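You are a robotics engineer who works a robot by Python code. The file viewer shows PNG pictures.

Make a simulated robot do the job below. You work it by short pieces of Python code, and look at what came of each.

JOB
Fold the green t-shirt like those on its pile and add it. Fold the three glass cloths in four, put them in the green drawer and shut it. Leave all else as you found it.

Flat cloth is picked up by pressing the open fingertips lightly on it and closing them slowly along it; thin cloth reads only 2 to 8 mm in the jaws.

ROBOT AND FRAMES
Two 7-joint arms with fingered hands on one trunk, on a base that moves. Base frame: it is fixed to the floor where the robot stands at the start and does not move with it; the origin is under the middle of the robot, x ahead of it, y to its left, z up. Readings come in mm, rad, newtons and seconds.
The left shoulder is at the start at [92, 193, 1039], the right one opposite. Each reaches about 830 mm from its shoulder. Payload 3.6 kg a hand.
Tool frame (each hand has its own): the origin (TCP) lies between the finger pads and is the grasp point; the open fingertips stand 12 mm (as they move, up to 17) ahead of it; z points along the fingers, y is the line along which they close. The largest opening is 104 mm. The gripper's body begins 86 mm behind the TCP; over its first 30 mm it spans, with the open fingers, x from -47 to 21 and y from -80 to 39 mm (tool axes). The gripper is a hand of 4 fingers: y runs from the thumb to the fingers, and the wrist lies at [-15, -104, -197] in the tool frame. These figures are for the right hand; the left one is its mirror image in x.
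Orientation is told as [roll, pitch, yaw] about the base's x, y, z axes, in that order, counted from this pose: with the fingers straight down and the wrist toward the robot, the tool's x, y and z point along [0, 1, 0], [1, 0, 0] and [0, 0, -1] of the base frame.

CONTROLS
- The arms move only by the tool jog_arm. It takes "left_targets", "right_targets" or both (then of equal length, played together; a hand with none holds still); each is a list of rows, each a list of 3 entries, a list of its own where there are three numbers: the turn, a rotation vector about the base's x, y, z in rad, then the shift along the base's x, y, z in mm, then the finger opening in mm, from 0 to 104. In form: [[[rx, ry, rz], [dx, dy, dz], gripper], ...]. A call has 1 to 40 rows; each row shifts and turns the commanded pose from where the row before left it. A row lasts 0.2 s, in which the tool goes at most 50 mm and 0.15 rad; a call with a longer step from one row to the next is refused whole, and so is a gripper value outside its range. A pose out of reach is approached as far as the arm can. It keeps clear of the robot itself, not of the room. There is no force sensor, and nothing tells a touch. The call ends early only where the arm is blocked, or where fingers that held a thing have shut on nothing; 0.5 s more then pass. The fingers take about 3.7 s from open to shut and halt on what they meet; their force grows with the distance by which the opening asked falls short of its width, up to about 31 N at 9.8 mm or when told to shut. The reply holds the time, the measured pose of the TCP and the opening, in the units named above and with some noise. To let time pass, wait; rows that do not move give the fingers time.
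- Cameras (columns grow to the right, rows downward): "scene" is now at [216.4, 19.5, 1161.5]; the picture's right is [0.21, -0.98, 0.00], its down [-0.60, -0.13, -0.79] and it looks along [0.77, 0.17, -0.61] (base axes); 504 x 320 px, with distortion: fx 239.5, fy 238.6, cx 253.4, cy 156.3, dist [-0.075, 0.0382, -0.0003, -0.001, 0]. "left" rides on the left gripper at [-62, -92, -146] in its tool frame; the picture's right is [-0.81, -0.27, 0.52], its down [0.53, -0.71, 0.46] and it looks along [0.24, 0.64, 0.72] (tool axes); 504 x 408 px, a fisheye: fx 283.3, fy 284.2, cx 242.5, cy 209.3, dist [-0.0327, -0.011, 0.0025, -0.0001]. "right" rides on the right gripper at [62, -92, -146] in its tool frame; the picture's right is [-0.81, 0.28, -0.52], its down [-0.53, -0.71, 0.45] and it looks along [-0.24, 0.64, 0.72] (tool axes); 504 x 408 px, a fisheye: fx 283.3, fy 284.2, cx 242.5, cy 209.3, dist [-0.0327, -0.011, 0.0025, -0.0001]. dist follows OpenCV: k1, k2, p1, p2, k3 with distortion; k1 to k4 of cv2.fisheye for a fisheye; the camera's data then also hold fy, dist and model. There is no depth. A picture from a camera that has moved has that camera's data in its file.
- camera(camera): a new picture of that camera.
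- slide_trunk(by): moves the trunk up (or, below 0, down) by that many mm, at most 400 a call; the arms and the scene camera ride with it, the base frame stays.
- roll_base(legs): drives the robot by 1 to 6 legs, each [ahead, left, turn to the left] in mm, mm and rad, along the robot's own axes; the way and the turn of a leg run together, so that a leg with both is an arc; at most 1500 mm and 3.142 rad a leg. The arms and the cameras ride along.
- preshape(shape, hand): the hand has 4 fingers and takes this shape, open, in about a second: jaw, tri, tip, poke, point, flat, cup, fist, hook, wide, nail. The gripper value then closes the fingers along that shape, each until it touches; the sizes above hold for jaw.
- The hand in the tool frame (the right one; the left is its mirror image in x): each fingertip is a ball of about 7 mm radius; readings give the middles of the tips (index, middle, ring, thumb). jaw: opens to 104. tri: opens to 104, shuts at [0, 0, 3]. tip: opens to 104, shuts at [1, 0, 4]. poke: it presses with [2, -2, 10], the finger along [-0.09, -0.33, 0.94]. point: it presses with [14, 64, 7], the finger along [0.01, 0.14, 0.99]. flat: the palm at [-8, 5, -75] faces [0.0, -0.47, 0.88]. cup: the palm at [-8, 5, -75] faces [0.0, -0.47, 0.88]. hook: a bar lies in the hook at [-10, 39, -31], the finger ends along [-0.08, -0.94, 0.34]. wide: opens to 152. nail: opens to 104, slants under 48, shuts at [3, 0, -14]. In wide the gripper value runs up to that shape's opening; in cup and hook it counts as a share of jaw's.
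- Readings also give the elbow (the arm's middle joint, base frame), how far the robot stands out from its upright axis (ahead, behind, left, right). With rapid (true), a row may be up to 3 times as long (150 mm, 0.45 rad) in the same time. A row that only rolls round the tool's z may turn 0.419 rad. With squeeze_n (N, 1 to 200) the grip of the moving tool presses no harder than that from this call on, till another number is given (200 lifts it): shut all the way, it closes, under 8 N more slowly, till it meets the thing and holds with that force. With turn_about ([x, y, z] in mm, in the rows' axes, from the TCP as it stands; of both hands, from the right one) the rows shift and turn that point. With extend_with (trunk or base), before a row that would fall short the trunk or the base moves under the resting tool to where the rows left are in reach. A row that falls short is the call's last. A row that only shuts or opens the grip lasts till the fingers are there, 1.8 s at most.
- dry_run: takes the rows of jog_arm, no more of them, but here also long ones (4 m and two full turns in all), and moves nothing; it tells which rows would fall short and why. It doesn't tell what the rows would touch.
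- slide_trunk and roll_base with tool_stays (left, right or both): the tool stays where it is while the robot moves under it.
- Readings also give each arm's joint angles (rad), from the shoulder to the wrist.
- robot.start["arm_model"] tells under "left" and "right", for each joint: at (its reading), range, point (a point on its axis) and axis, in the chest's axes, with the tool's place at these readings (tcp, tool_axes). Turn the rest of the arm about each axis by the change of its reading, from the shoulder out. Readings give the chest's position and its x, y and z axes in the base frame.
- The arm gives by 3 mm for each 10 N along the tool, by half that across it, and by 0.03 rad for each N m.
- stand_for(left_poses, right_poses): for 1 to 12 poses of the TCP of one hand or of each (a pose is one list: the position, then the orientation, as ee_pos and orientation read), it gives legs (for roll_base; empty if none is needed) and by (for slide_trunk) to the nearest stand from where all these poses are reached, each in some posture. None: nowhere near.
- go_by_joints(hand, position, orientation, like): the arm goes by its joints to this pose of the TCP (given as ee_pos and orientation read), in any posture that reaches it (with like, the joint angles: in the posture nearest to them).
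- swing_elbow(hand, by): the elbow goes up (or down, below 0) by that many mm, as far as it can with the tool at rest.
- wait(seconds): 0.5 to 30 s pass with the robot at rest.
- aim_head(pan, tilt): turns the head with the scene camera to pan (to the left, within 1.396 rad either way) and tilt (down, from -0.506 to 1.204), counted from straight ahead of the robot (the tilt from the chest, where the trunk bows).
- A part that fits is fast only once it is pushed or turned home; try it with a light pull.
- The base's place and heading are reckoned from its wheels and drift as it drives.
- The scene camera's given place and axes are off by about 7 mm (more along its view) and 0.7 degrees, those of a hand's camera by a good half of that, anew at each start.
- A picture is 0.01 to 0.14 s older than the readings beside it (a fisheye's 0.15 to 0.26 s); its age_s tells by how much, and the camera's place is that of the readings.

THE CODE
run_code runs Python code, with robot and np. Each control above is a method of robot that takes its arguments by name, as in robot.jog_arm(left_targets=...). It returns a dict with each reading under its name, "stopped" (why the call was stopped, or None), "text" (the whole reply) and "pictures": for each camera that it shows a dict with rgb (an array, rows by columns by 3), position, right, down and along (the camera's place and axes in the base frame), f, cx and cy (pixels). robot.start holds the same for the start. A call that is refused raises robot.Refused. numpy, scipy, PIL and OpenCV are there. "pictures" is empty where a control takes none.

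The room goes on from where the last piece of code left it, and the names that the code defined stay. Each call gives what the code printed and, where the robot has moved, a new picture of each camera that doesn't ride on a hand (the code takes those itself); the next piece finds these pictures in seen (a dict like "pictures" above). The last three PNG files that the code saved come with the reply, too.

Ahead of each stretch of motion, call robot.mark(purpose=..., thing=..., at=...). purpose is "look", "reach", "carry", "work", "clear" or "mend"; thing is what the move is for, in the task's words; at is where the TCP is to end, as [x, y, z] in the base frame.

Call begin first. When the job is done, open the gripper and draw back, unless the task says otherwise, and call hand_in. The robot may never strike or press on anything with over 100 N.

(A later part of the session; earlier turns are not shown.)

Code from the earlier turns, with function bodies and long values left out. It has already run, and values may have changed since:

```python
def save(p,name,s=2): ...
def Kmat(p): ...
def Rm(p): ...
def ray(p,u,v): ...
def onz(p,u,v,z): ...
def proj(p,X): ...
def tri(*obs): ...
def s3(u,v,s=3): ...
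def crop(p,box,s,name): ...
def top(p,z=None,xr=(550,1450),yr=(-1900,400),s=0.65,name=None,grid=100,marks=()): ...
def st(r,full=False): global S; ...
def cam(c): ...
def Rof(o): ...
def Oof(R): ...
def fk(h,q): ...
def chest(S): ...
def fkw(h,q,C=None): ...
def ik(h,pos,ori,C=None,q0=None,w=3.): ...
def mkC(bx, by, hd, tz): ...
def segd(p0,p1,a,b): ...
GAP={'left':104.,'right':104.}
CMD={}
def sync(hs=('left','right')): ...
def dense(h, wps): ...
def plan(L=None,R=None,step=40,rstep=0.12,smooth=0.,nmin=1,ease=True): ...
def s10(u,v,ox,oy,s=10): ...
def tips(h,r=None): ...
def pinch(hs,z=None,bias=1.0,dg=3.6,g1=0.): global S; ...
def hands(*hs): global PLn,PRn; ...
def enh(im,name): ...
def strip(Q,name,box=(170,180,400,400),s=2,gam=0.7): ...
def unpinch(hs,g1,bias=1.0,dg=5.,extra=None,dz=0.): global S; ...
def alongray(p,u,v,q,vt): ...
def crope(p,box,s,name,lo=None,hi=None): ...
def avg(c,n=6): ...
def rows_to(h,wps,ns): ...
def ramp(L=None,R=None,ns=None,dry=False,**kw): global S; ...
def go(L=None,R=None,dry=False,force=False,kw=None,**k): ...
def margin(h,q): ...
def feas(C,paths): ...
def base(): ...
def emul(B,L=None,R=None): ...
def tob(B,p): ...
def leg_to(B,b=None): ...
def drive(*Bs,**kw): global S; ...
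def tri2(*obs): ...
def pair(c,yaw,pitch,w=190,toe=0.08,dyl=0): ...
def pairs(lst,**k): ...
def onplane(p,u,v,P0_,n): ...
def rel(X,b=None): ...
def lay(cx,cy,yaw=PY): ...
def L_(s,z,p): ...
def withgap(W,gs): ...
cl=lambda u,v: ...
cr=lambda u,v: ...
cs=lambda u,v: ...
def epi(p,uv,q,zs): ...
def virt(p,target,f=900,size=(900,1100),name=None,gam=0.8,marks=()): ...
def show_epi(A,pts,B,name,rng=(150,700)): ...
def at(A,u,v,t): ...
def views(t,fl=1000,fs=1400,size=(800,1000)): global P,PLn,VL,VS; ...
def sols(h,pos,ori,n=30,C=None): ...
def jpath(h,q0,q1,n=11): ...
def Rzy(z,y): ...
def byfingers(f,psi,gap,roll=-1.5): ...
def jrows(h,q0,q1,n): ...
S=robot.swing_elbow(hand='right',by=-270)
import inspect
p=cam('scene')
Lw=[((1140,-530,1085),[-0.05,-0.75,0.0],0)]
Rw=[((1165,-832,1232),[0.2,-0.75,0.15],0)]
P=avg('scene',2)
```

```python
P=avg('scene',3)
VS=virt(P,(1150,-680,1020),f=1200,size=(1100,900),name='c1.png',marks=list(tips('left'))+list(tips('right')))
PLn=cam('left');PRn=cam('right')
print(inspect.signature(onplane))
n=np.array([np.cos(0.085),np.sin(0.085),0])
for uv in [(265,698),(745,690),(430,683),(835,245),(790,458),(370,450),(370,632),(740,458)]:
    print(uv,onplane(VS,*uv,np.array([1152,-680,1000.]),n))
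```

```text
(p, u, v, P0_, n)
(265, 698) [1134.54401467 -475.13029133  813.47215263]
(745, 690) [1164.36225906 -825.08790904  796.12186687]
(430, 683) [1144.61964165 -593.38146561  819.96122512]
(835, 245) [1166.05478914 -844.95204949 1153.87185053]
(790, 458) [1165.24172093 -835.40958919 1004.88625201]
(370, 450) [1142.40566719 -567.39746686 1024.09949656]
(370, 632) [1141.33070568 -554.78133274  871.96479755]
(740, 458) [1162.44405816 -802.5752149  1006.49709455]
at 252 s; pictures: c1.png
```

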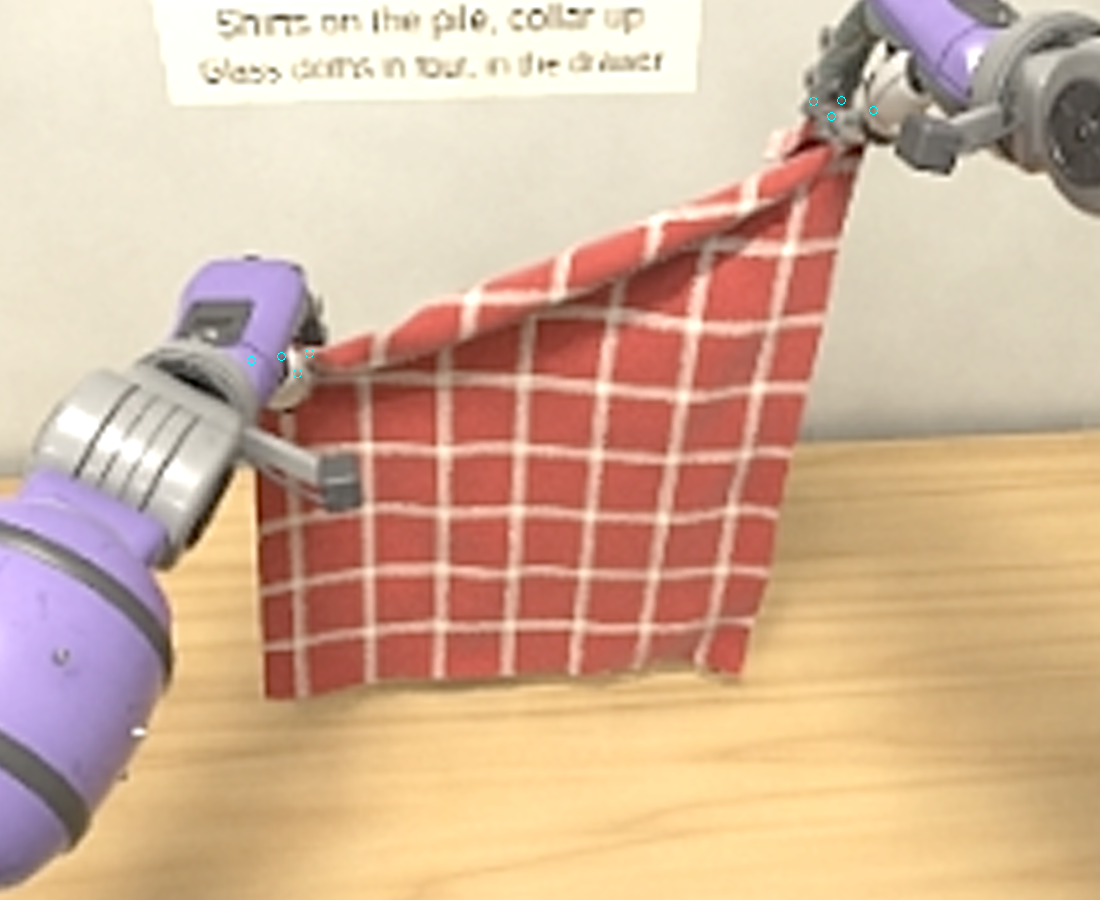

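```python
ux=np.array([np.cos(0.085),np.sin(0.085),0]);uy=np.array([-np.sin(0.085),np.cos(0.085),0]);uz=np.array([0,0,1.])
l0=np.array([1140,-530,1085.]);r0=np.array([1165,-832,1232.])
Lw=[(l0-45*ux-35*uz,[-0.05,-0.75,0.0],0),(l0-250*ux-243*uz,[0,-0.6,0.0],0)]
Rw=[(r0-45*ux-35*uz,[0.2,-0.75,0.15],0),(r0-250*ux-243*uz,[0.15,-0.62,0.15],0)]
print(emul(base(),L=[(Lw[1][0],Lw[1][1])]*2,R=[(Rw[1][0],Rw[1][1]),(r0-392*ux-395*uz,[0.1,-0.4,0.15])]))
robot.mark(purpose='work',thing='red glass cloth',at=Lw[1][0].round().tolist())
go(L=Lw,R=Rw,step=22)
P=avg('scene',2)
VS=virt(P,(980,-680,830),f=1200,size=(1100,900),name='c1.png',marks=list(tips('left'))+list(tips('right')))
hands()
```

```text
every row is in reach
t 256.1 rows 17 err {'left': [-0.6, 0.5, 1.3], 'right': [0.1, 0.0, 0.4]} gaps 5.5 4.5
at 257 s; pictures: scene, c1.png, left.png, right.png
```

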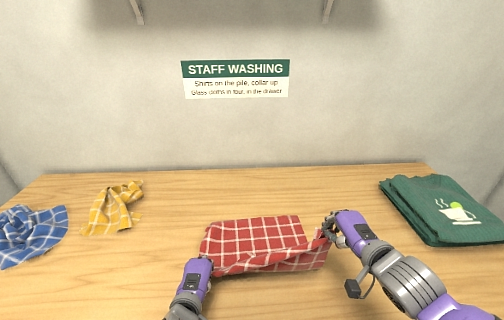

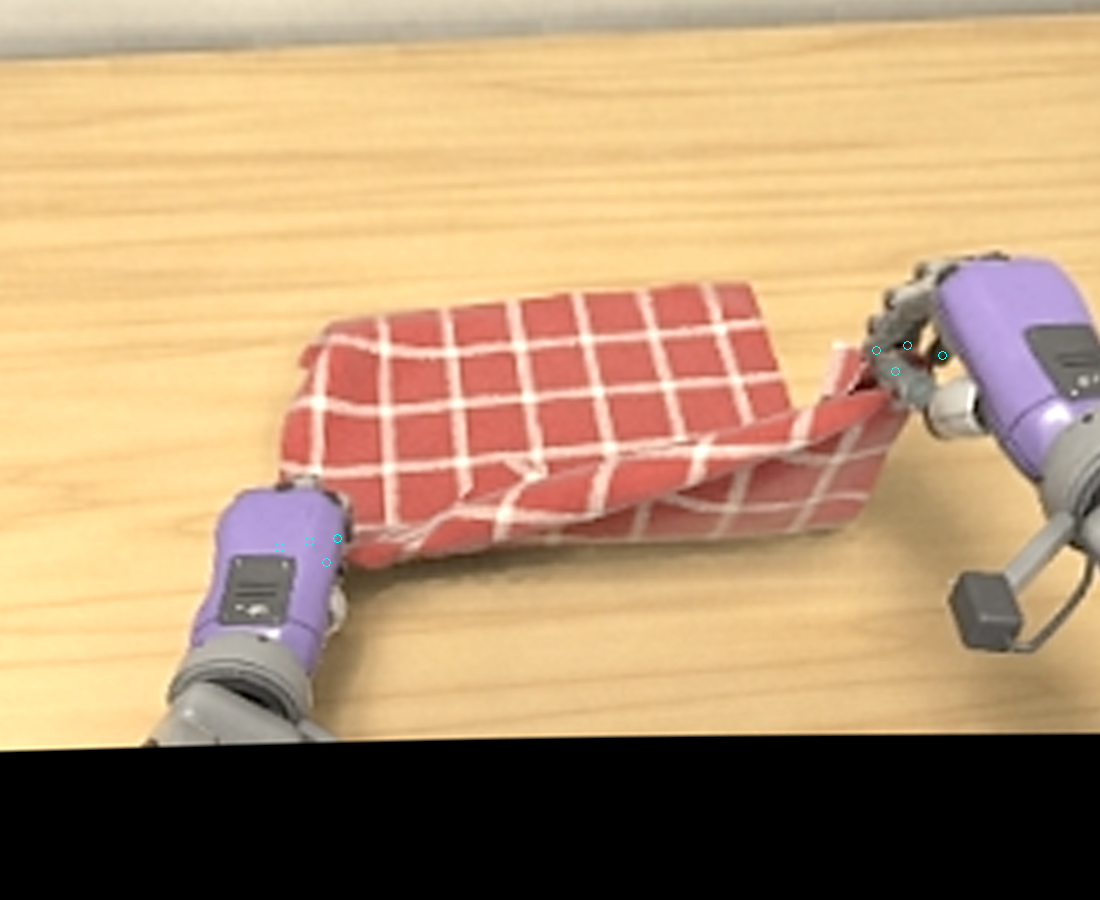

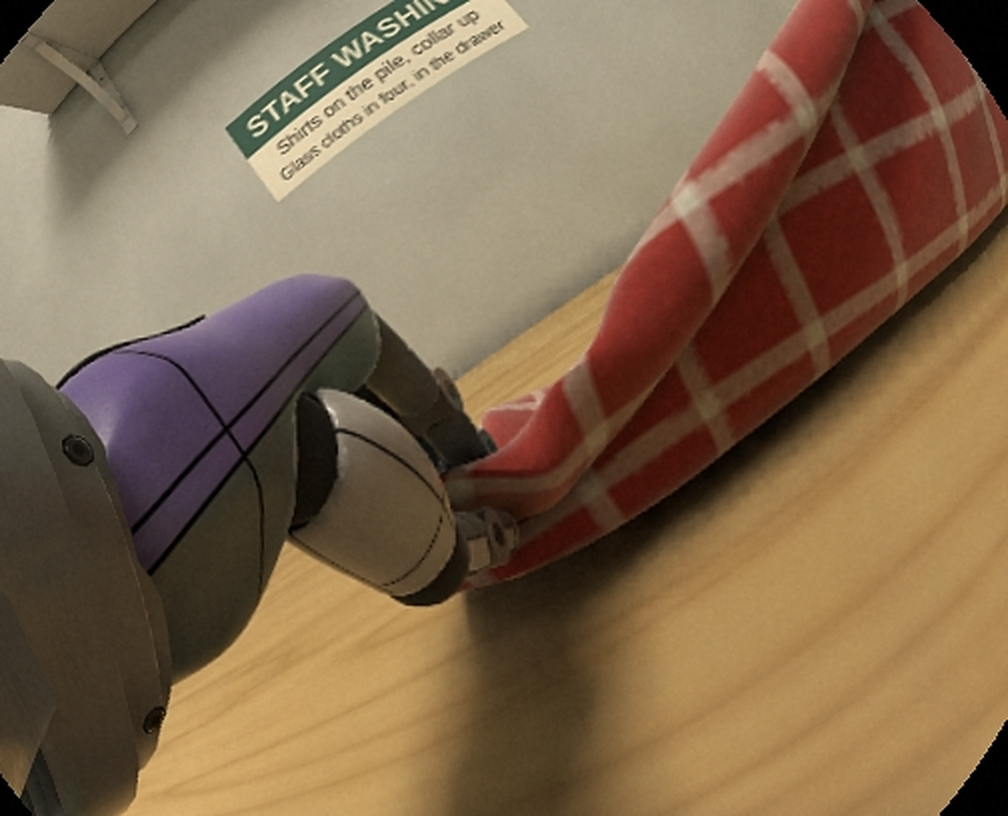

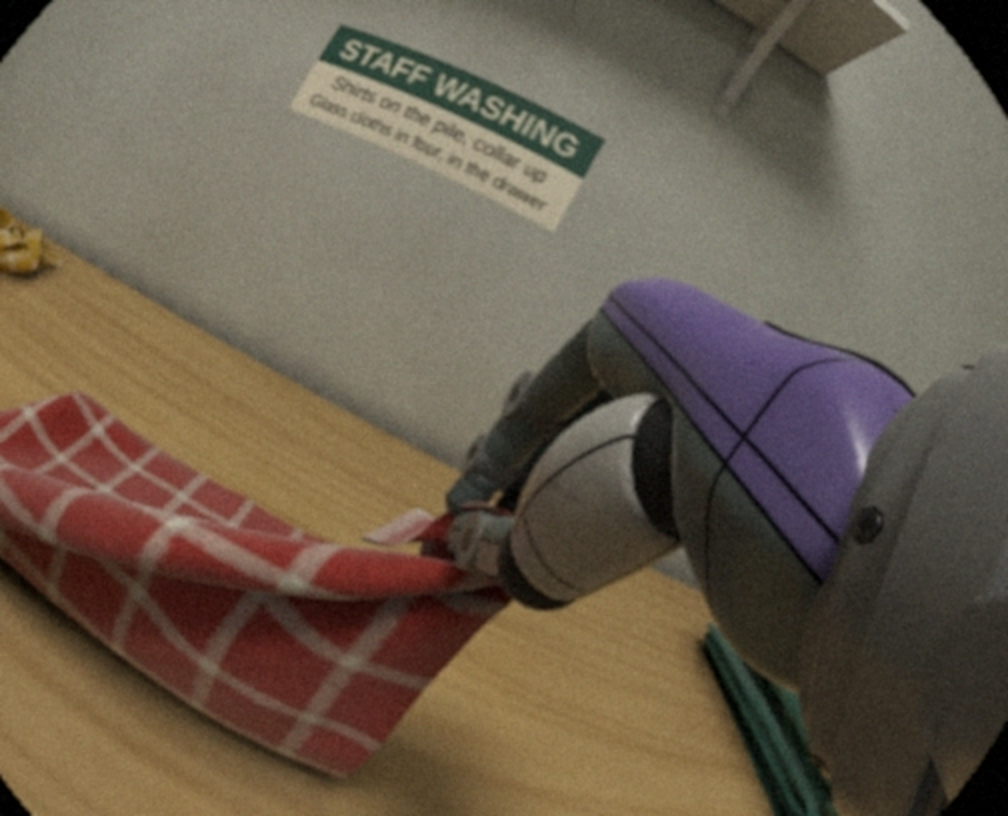

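```python
robot.mark(purpose='work',thing='red glass cloth',at=(r0-395*ux-395*uz).round().tolist())
go(L=[(l0-262*ux-250*uz+8*uy,[0,-0.55,0.0],0)],R=[(r0-400*ux-395*uz,[0.1,-0.4,0.15],0)],step=22)
r=robot.aim_head(pan=0.0,tilt=0.85);S=r
P=avg('scene',3)
VS=virt(P,(950,-700,810),f=1300,size=(1100,900),name='c1.png',marks=list(tips('left'))+list(tips('right')))
hands()
```

```text
t 259.3 rows 11 err {'left': [-1.5, 0.3, 0.8], 'right': [-0.2, 0.4, 0.5]} gaps 5.5 4.5
at 261 s; pictures: scene, c1.png, left.png, right.png
```

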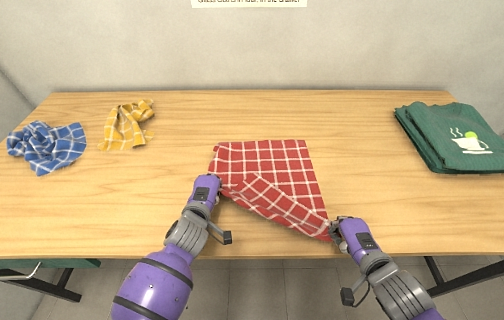

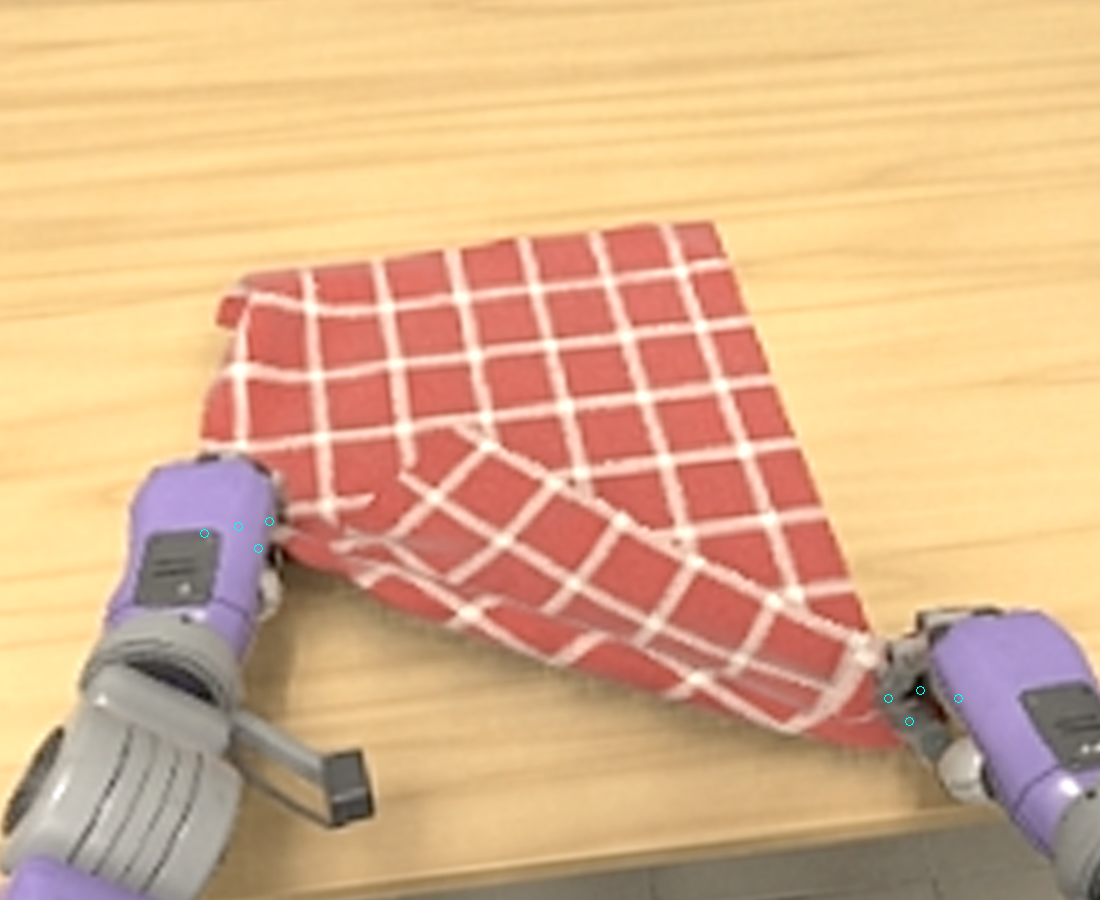

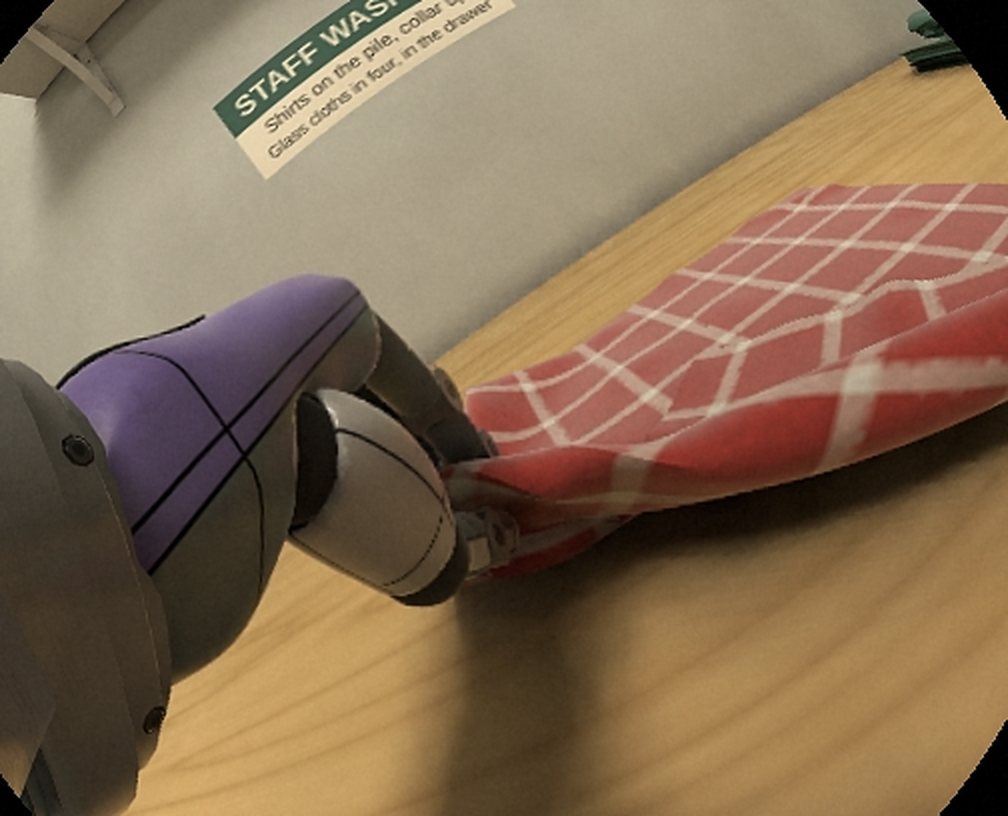

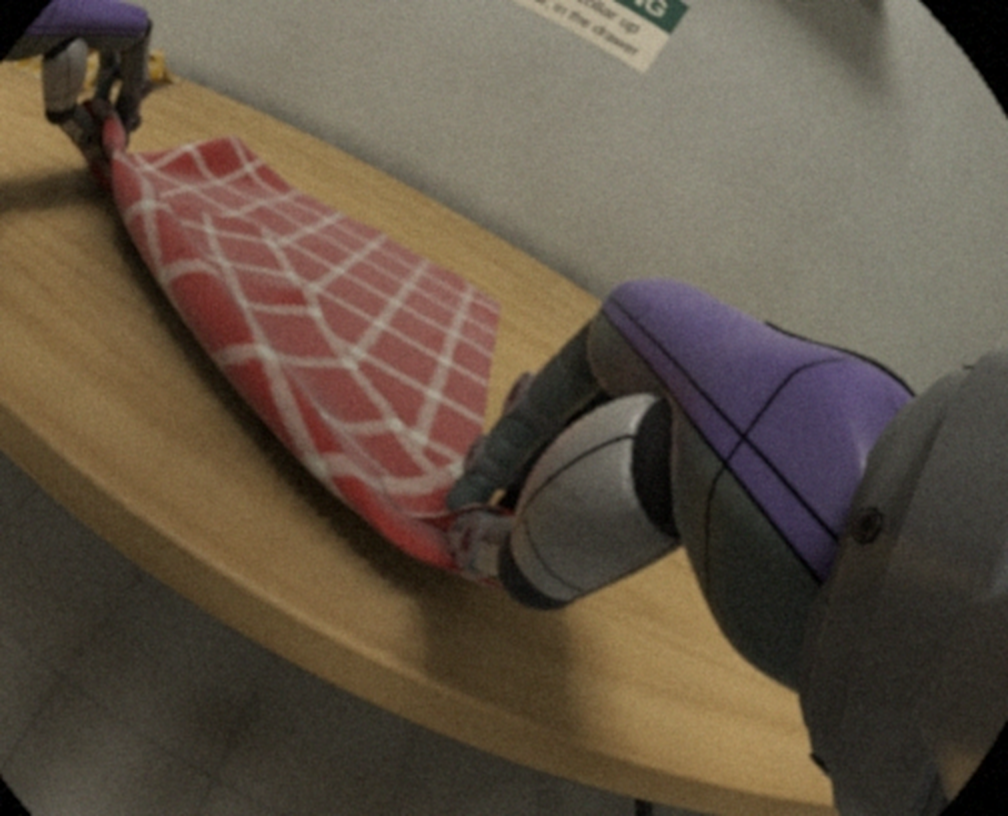

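```python
l1=CMD['left'][0].copy();r1=CMD['right'][0].copy();print(l1,r1)
robot.mark(purpose='clear',thing='red glass cloth',at=(l1-40*ux+60*uz).round().tolist())
ramp(L=[(l1-22*ux,[0,-0.3,0],50),(l1-62*ux+2*uz,[0,-0.15,0],54),(l1-45*ux+75*uz+45*uy,[0,-0.1,-0.05],56)],
     R=[(r1-12*ux,[0.05,-0.25,0.15],50),(r1-30*ux+25*uz-25*uy,[0,-0.15,0.15],54),(r1+70*ux+85*uz-50*uy,[0,-0.1,0.2],56)],ns=[8,4,6])
P=avg('scene',3)
VS=virt(P,(950,-700,810),f=1300,size=(1100,900),name='c1.png',marks=list(tips('left'))+list(tips('right')))
top(P,z=804,xr=(680,1220),yr=(-950,-400),s=1.8,name='top.png',grid=50)
hands('left')
```

```text
[ 878.26672382 -544.2720755   835.        ] [ 766.4441302  -865.95907312  837.        ]
t 264.6 None [('left', 54.8, [828.6, -501.9, 911.0]), ('right', 55.0, [840.5, -909.9, 922.5])]
at 265 s; pictures: scene, c1.png, top.png, left.png
```

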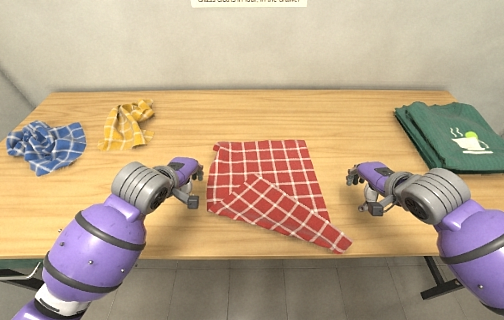

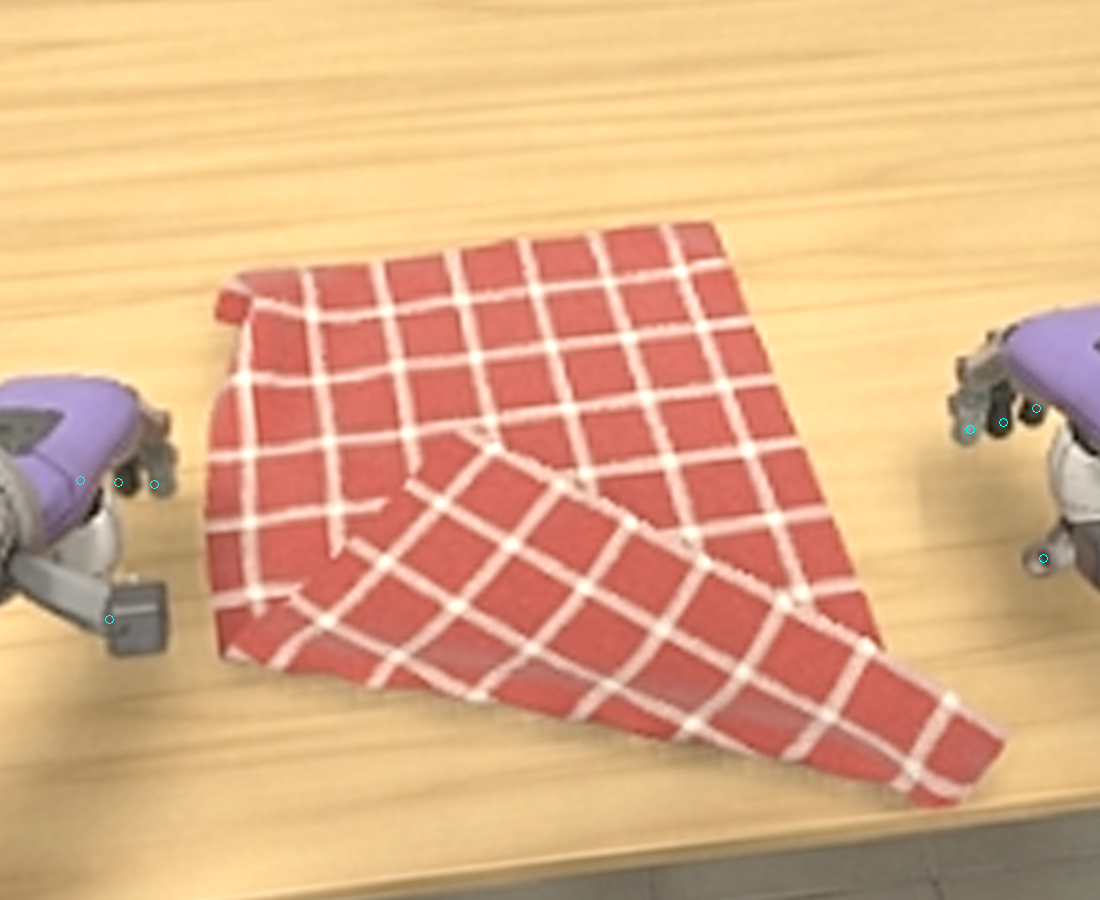

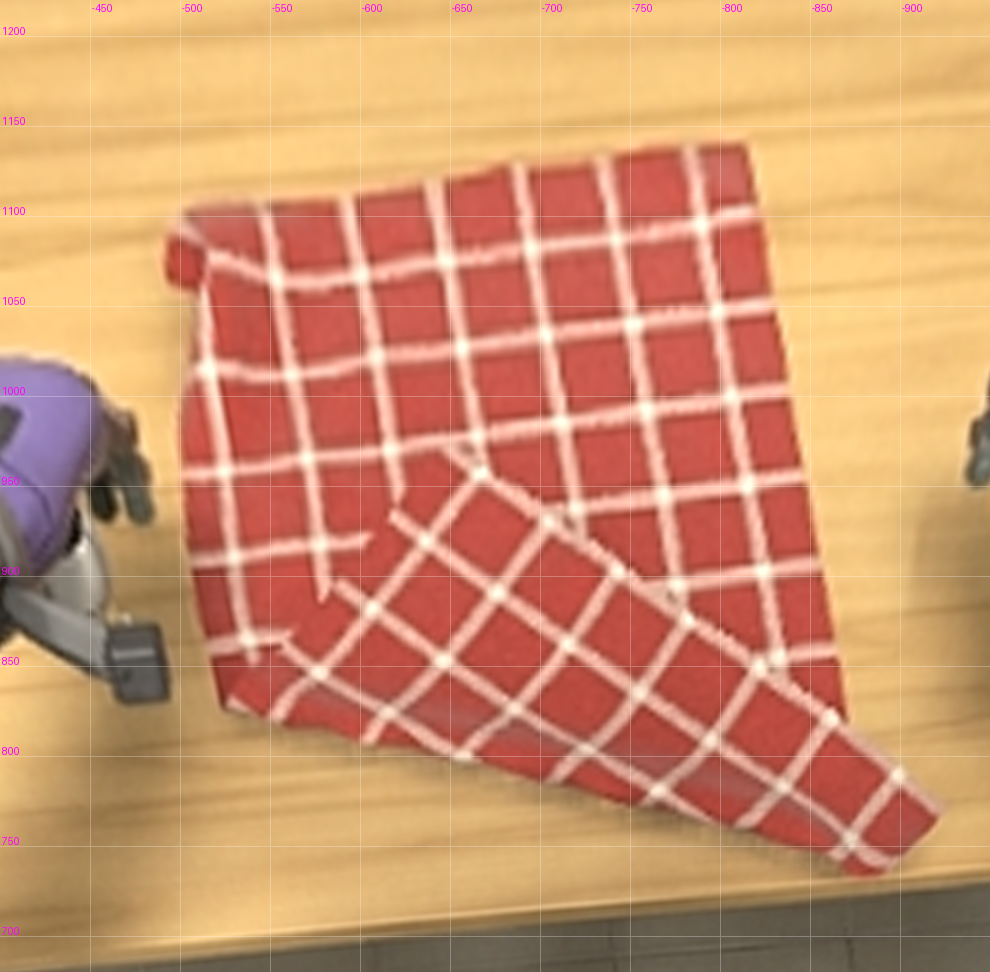

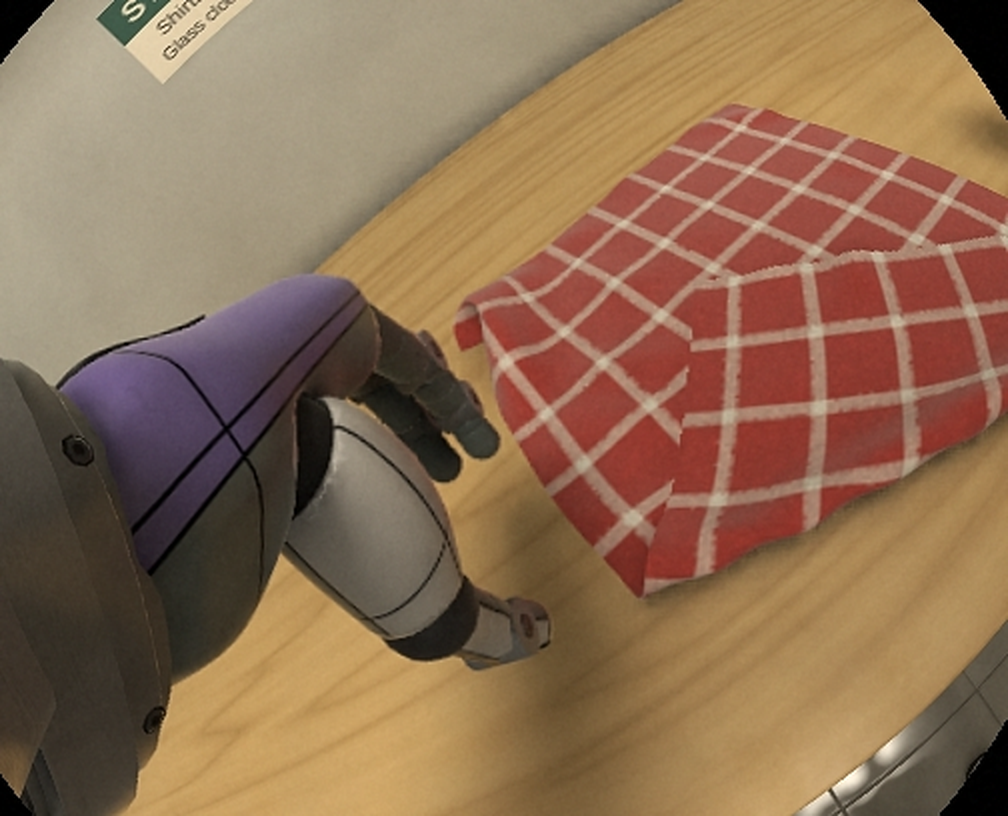

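```python
a,b=pair((1083,-693,850),0.14,-0.03,w=200,toe=0.06)
a2,b2=pair((1083,-693,810.5),0.14,-0.03,w=200,toe=0.06)
print(a,b)
go(L=[a+(56,),a2+(56,)],R=[b+(56,),b2+(56,)],dry=True)
print(emul(base(),L=[a2,((1100,-590,1300),[0,-0.8,0.08]),((1205,-585,1300),[0,-0.9,0.03]),((740,-630,835),[0,-0.4,0.03])],R=[b2,((1125,-790,1300),[0,-0.8,0.2]),((1222,-785,1300),[0,-0.9,0.15]),((757,-828,835),[0,-0.4,0.15])]))
```

```text
(array([1069.04568854, -593.97840038,  850.        ]), [0, -0.03, 0.08000000000000002]) (array([1096.95431146, -792.02159962,  850.        ]), [0, -0.03, 0.2])
rows 10 left hand would fall short: row 9, 10 (row 9: the arm is stretched; short by 26.0 mm and 0.0 rad; the last pose is in reach with the trunk moved by -100.0 mm; with extend_with the robot looks for a place from which the rows are in reach)
right hand would fall short: row 9, 10 (row 9: the arm is stretched; short by 23.0 mm and 0.0 rad; the last pose is in reach with the trunk moved by -100.0 mm; with extend_with the robot looks for a place from which the rows are in reach)
left fingertips at the last pose, as now bent (base frame): [[1104.0, -596.0, 808.0], [1103.0, -579.0, 808.0], [1101.0, -562.0, 811.0], [1034.0, -594.0, 807.0]]
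right fingertips at the last pose, as now bent (base frame): [[1130.0, -779.0, 808.0], [1134.0, -796.0, 808.0], [1138.0, -812.0, 812.0], [1062.0, -799.0, 807.0]]
left hand would fall short: row 1 (row 1: the arm is stretched; short by 30.0 mm and 0.017 rad; another posture of the arm reaches the last pose; with extend_with the robot looks for a place from which the rows are in reach) | right hand would fall short: row 1 (row 1: the arm is stretched; short by 28.0 mm and 0.0 rad; another posture of the arm reaches the last pose; with extend_with the robot looks for a place from which the rows are in reach)
at 265 s; pictures: scene
```

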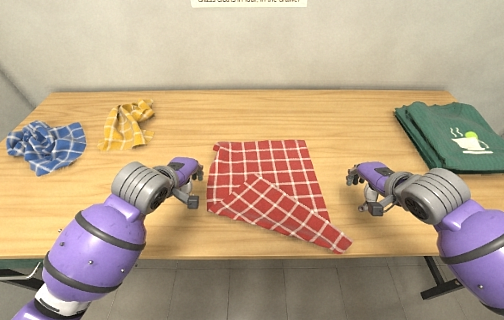

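```python
a1,b1=pair((1083,-693,955),0.14,-0.03,w=200,toe=0.06)
robot.mark(purpose='reach',thing='red glass cloth',at=a2[0].round().tolist())
go(L=[a1+(56,)],R=[b1+(56,)],step=35)
r=robot.slide_trunk(by=-100);st(r);sync()
P=avg('scene',2)
top(P,z=804,xr=(950,1220),yr=(-900,-450),s=2.2,name='top.png',grid=50,marks=[a2[0],b2[0]])
PLn=cam('left')
top(PLn,z=803,xr=(950,1220),yr=(-900,-450),s=2.2,name='top2.png',grid=50,marks=list(tips('left'))+list(tips('right')))
go(L=[a2+(56,)],R=[b2+(56,)],dry=True)
```

```text
t 267.1 rows 10 err {'left': [-1.1, 1.4, 1.0], 'right': [-0.2, 0.7, 0.7]} gaps 55.0 55.0
t 268.8 stopped None
left [1069.1, -593.4, 857.8] [0.0, -0.033, 0.077] gap 55.0 q [1.197, -0.07, -0.37, 1.197, -0.037, -1.279, 0.377] elb [688.0, -508.0, 981.0]
right [1097.8, -791.7, 856.9] [0.002, -0.031, 0.197] gap 55.0 q [1.206, 0.204, -0.344, 1.225, 0.302, -1.218, 0.15] elb [723.0, -913.0, 986.0]
base [407.9, -694.9, 0.085] out [750.0, 260.0, 260.0, 310.0] chest [454.8, -689.3, 1200.7] [0.8945, 0.0783, -0.4401] trunk [-424.0, 112.0]
rows 2 every row is in reach
left fingertips at the last pose, as now bent (base frame): [[1104.0, -597.0, 805.0], [1103.0, -580.0, 806.0], [1101.0, -563.0, 809.0], [1034.0, -596.0, 805.0]]
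right fingertips at the last pose, as now bent (base frame): [[1129.0, -780.0, 806.0], [1133.0, -796.0, 806.0], [1137.0, -813.0, 810.0], [1061.0, -799.0, 805.0]]
at 269 s; pictures: scene, top.png, top2.png
```

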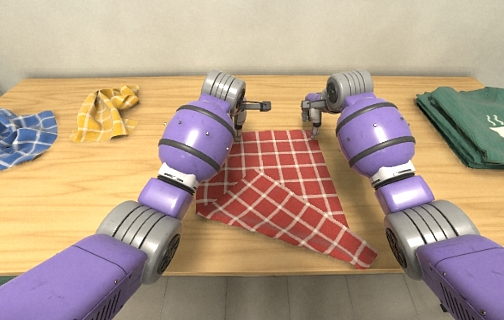

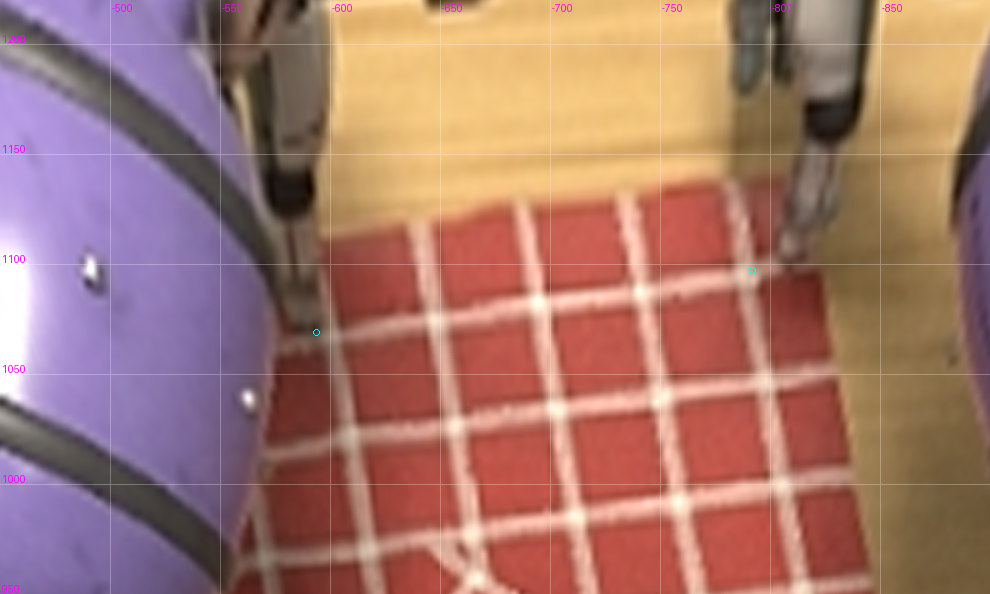

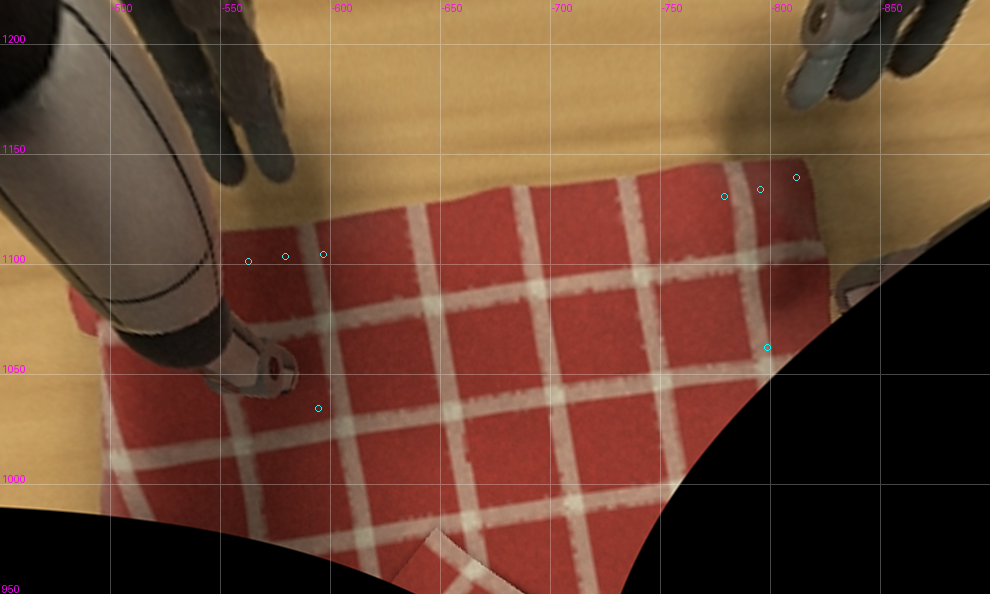

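```python
a2,b2=pair((1086,-693,810.5),0.14,-0.03,w=200,toe=0.06)
a3,b3=pair((1086,-693,822),0.14,-0.03,w=200,toe=0.06)
ramp(L=[a3+(56,),a2+(56,)],R=[b3+(56,),b2+(56,)],ns=[3,3])
pinch(['left','right'],bias=-1)
hands()
```

```text
t 270.3 None [('left', 55.0, [1071.6, -594.1, 812.8]), ('right', 55.2, [1099.8, -792.5, 813.4])]
t 274.2 None [('left', 6.0, [1044.7, -595.9, 811.6]), ('right', 10.5, [1074.1, -797.3, 812.0])]
at 274 s; pictures: scene, left.png, right.png
```

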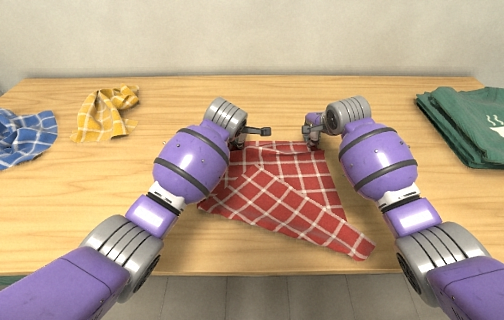

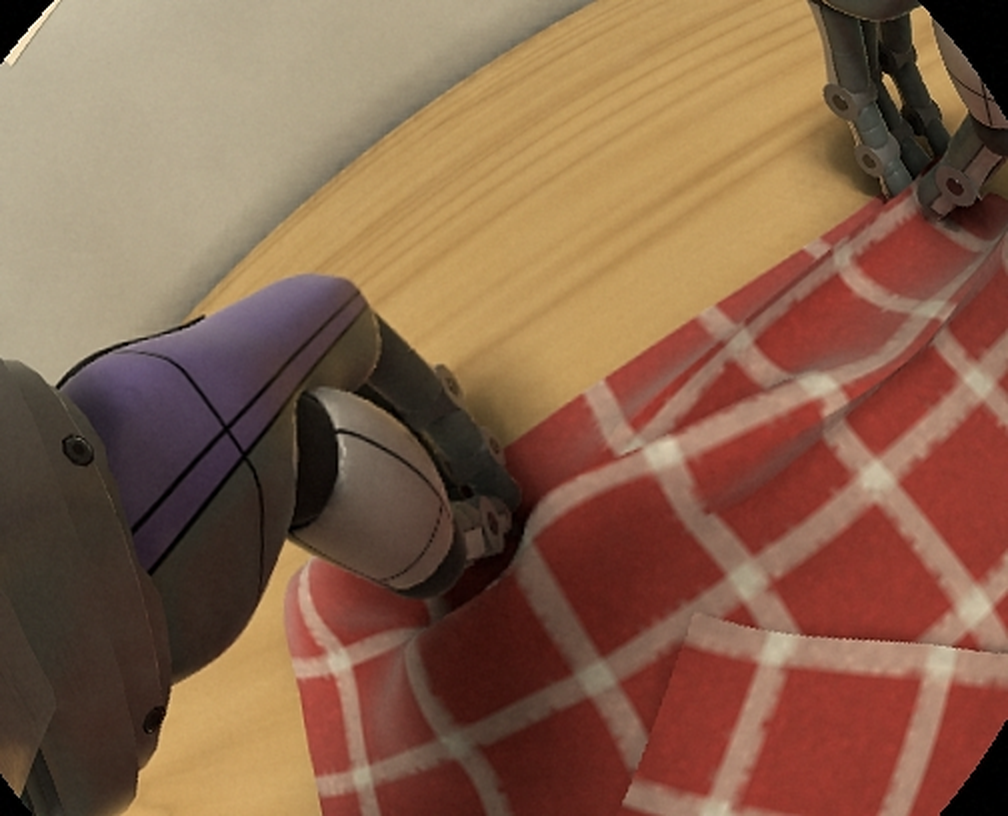

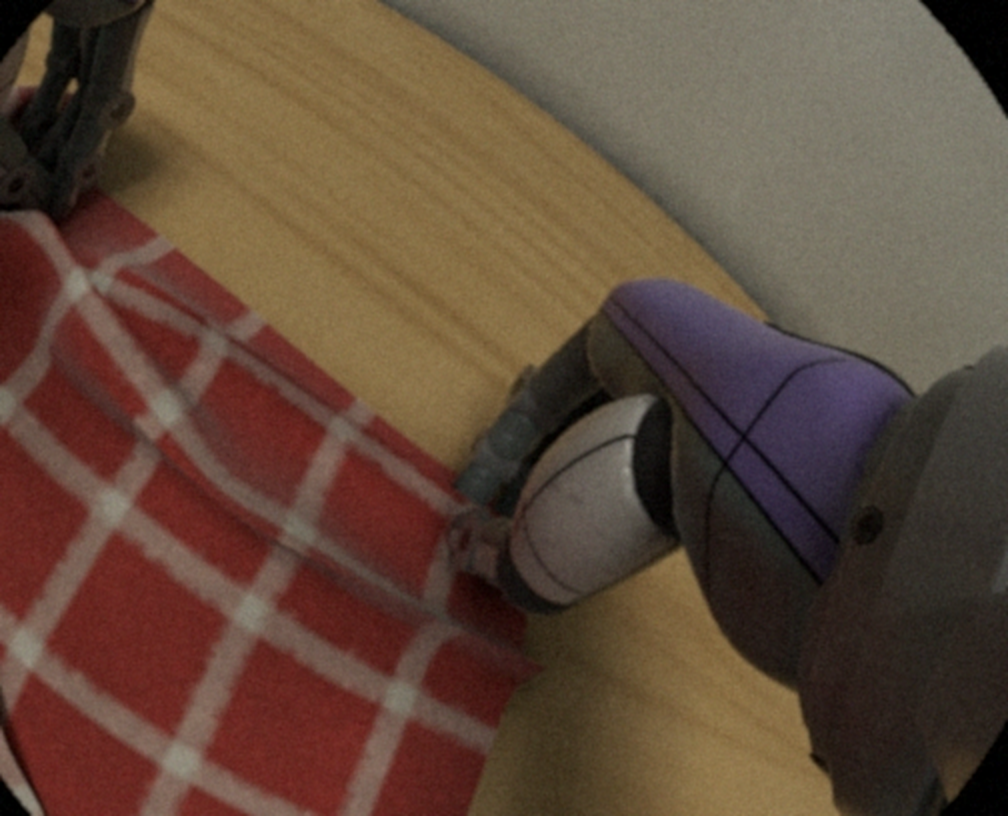

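```python
robot.mark(purpose='work',thing='red glass cloth',at=[1100,-590,1300])
l=CMD['left'][0].copy();r_=CMD['right'][0].copy()
ramp(L=[(l+[0,0,40],a2[1],0)],R=[(r_+[0,0,40],b2[1],0)],ns=[4])
hands()
```

```text
t 275.5 None [('left', 5.5, [1044.4, -595.0, 848.6]), ('right', 10.5, [1074.1, -798.5, 849.9])]
at 277 s; pictures: scene, left.png, right.png
```

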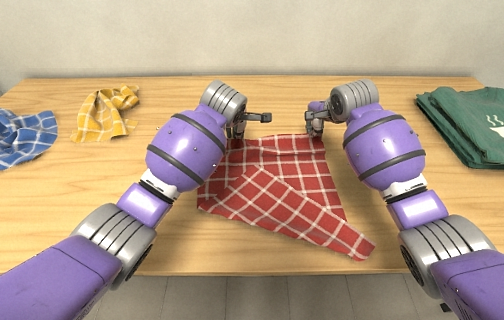

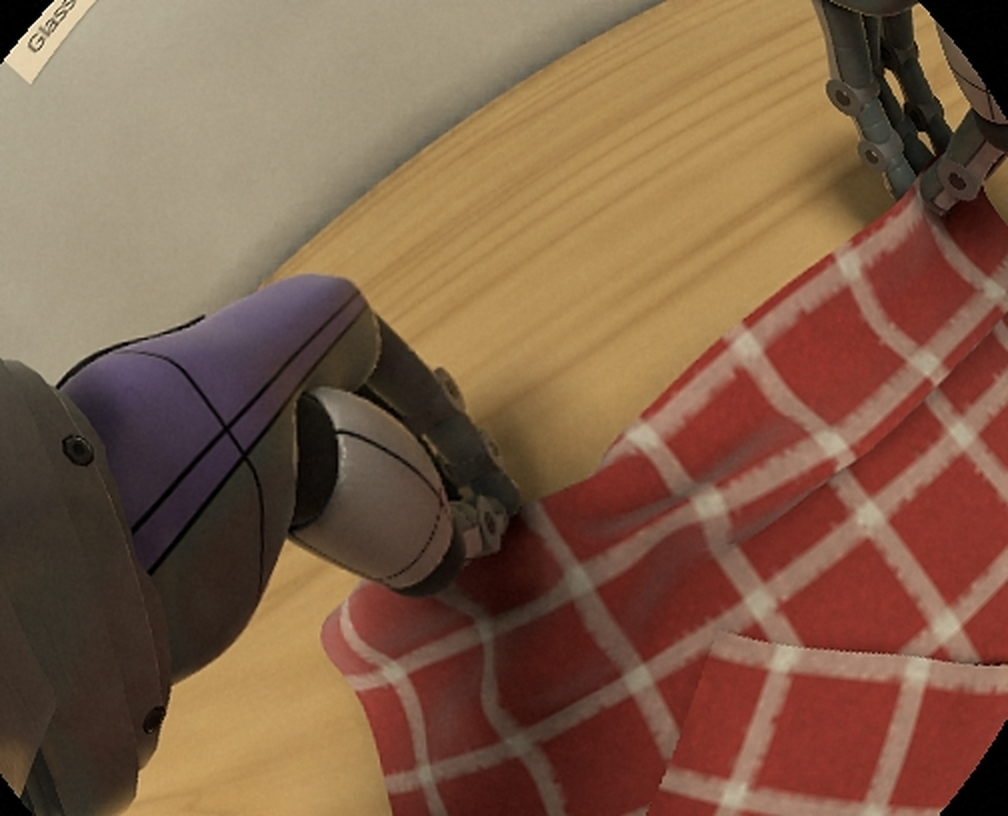

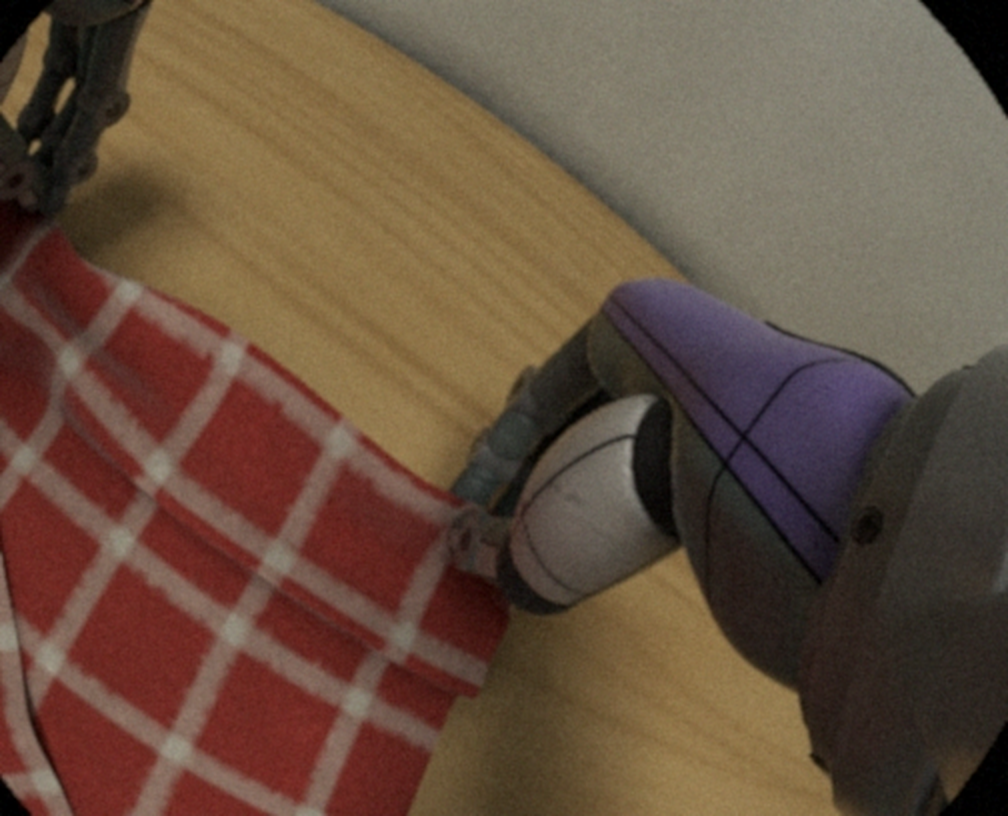

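```python
r=robot.slide_trunk(by=100);S=r;sync();print(S['left_ee_pos'],S['right_ee_pos'],S['left_finger_gap'],S['right_finger_gap'],S['stopped'])
hands('left')
```

```text
[1043.5, -595.0, 944.9] [1073.0, -797.8, 945.2] 5.5 10.5 None
at 279 s; pictures: scene, left.png
```

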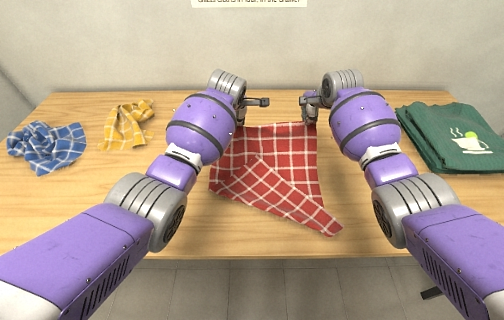

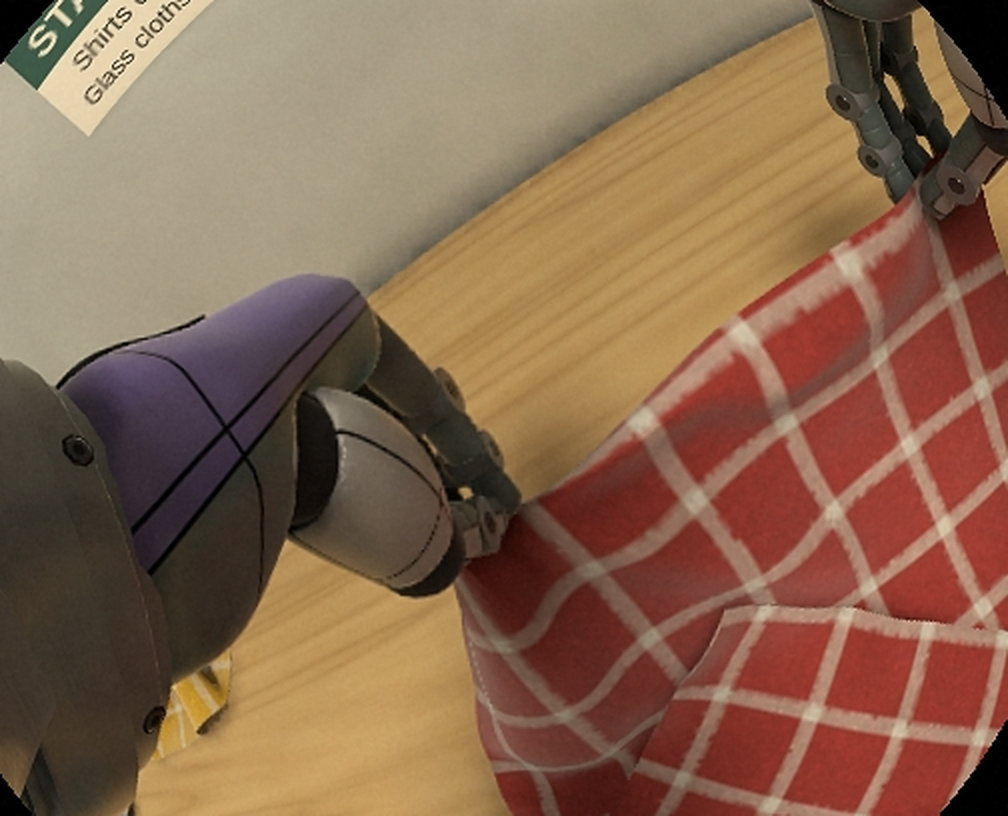

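```python
W=pairs([((1040,-696,1110),0.13,-0.35),((1090,-694,1300),0.1,-0.8)],w=203,toe=0.06)
go(**withgap(W,[0,0]),step=28)
r=robot.aim_head(pan=0.0,tilt=0.62);S=r
P=avg('scene',2)
VS=virt(P,(1090,-694,1060),f=1100,size=(900,1100),name='c1.png',marks=list(tips('left'))+list(tips('right')))
hands()
```

```text
t 282.8 rows 14 err {'left': [1.2, -0.5, 4.2], 'right': [2.2, -0.9, 3.9]} gaps 5.5 10.5
at 286 s; pictures: scene, c1.png, left.png, right.png
```

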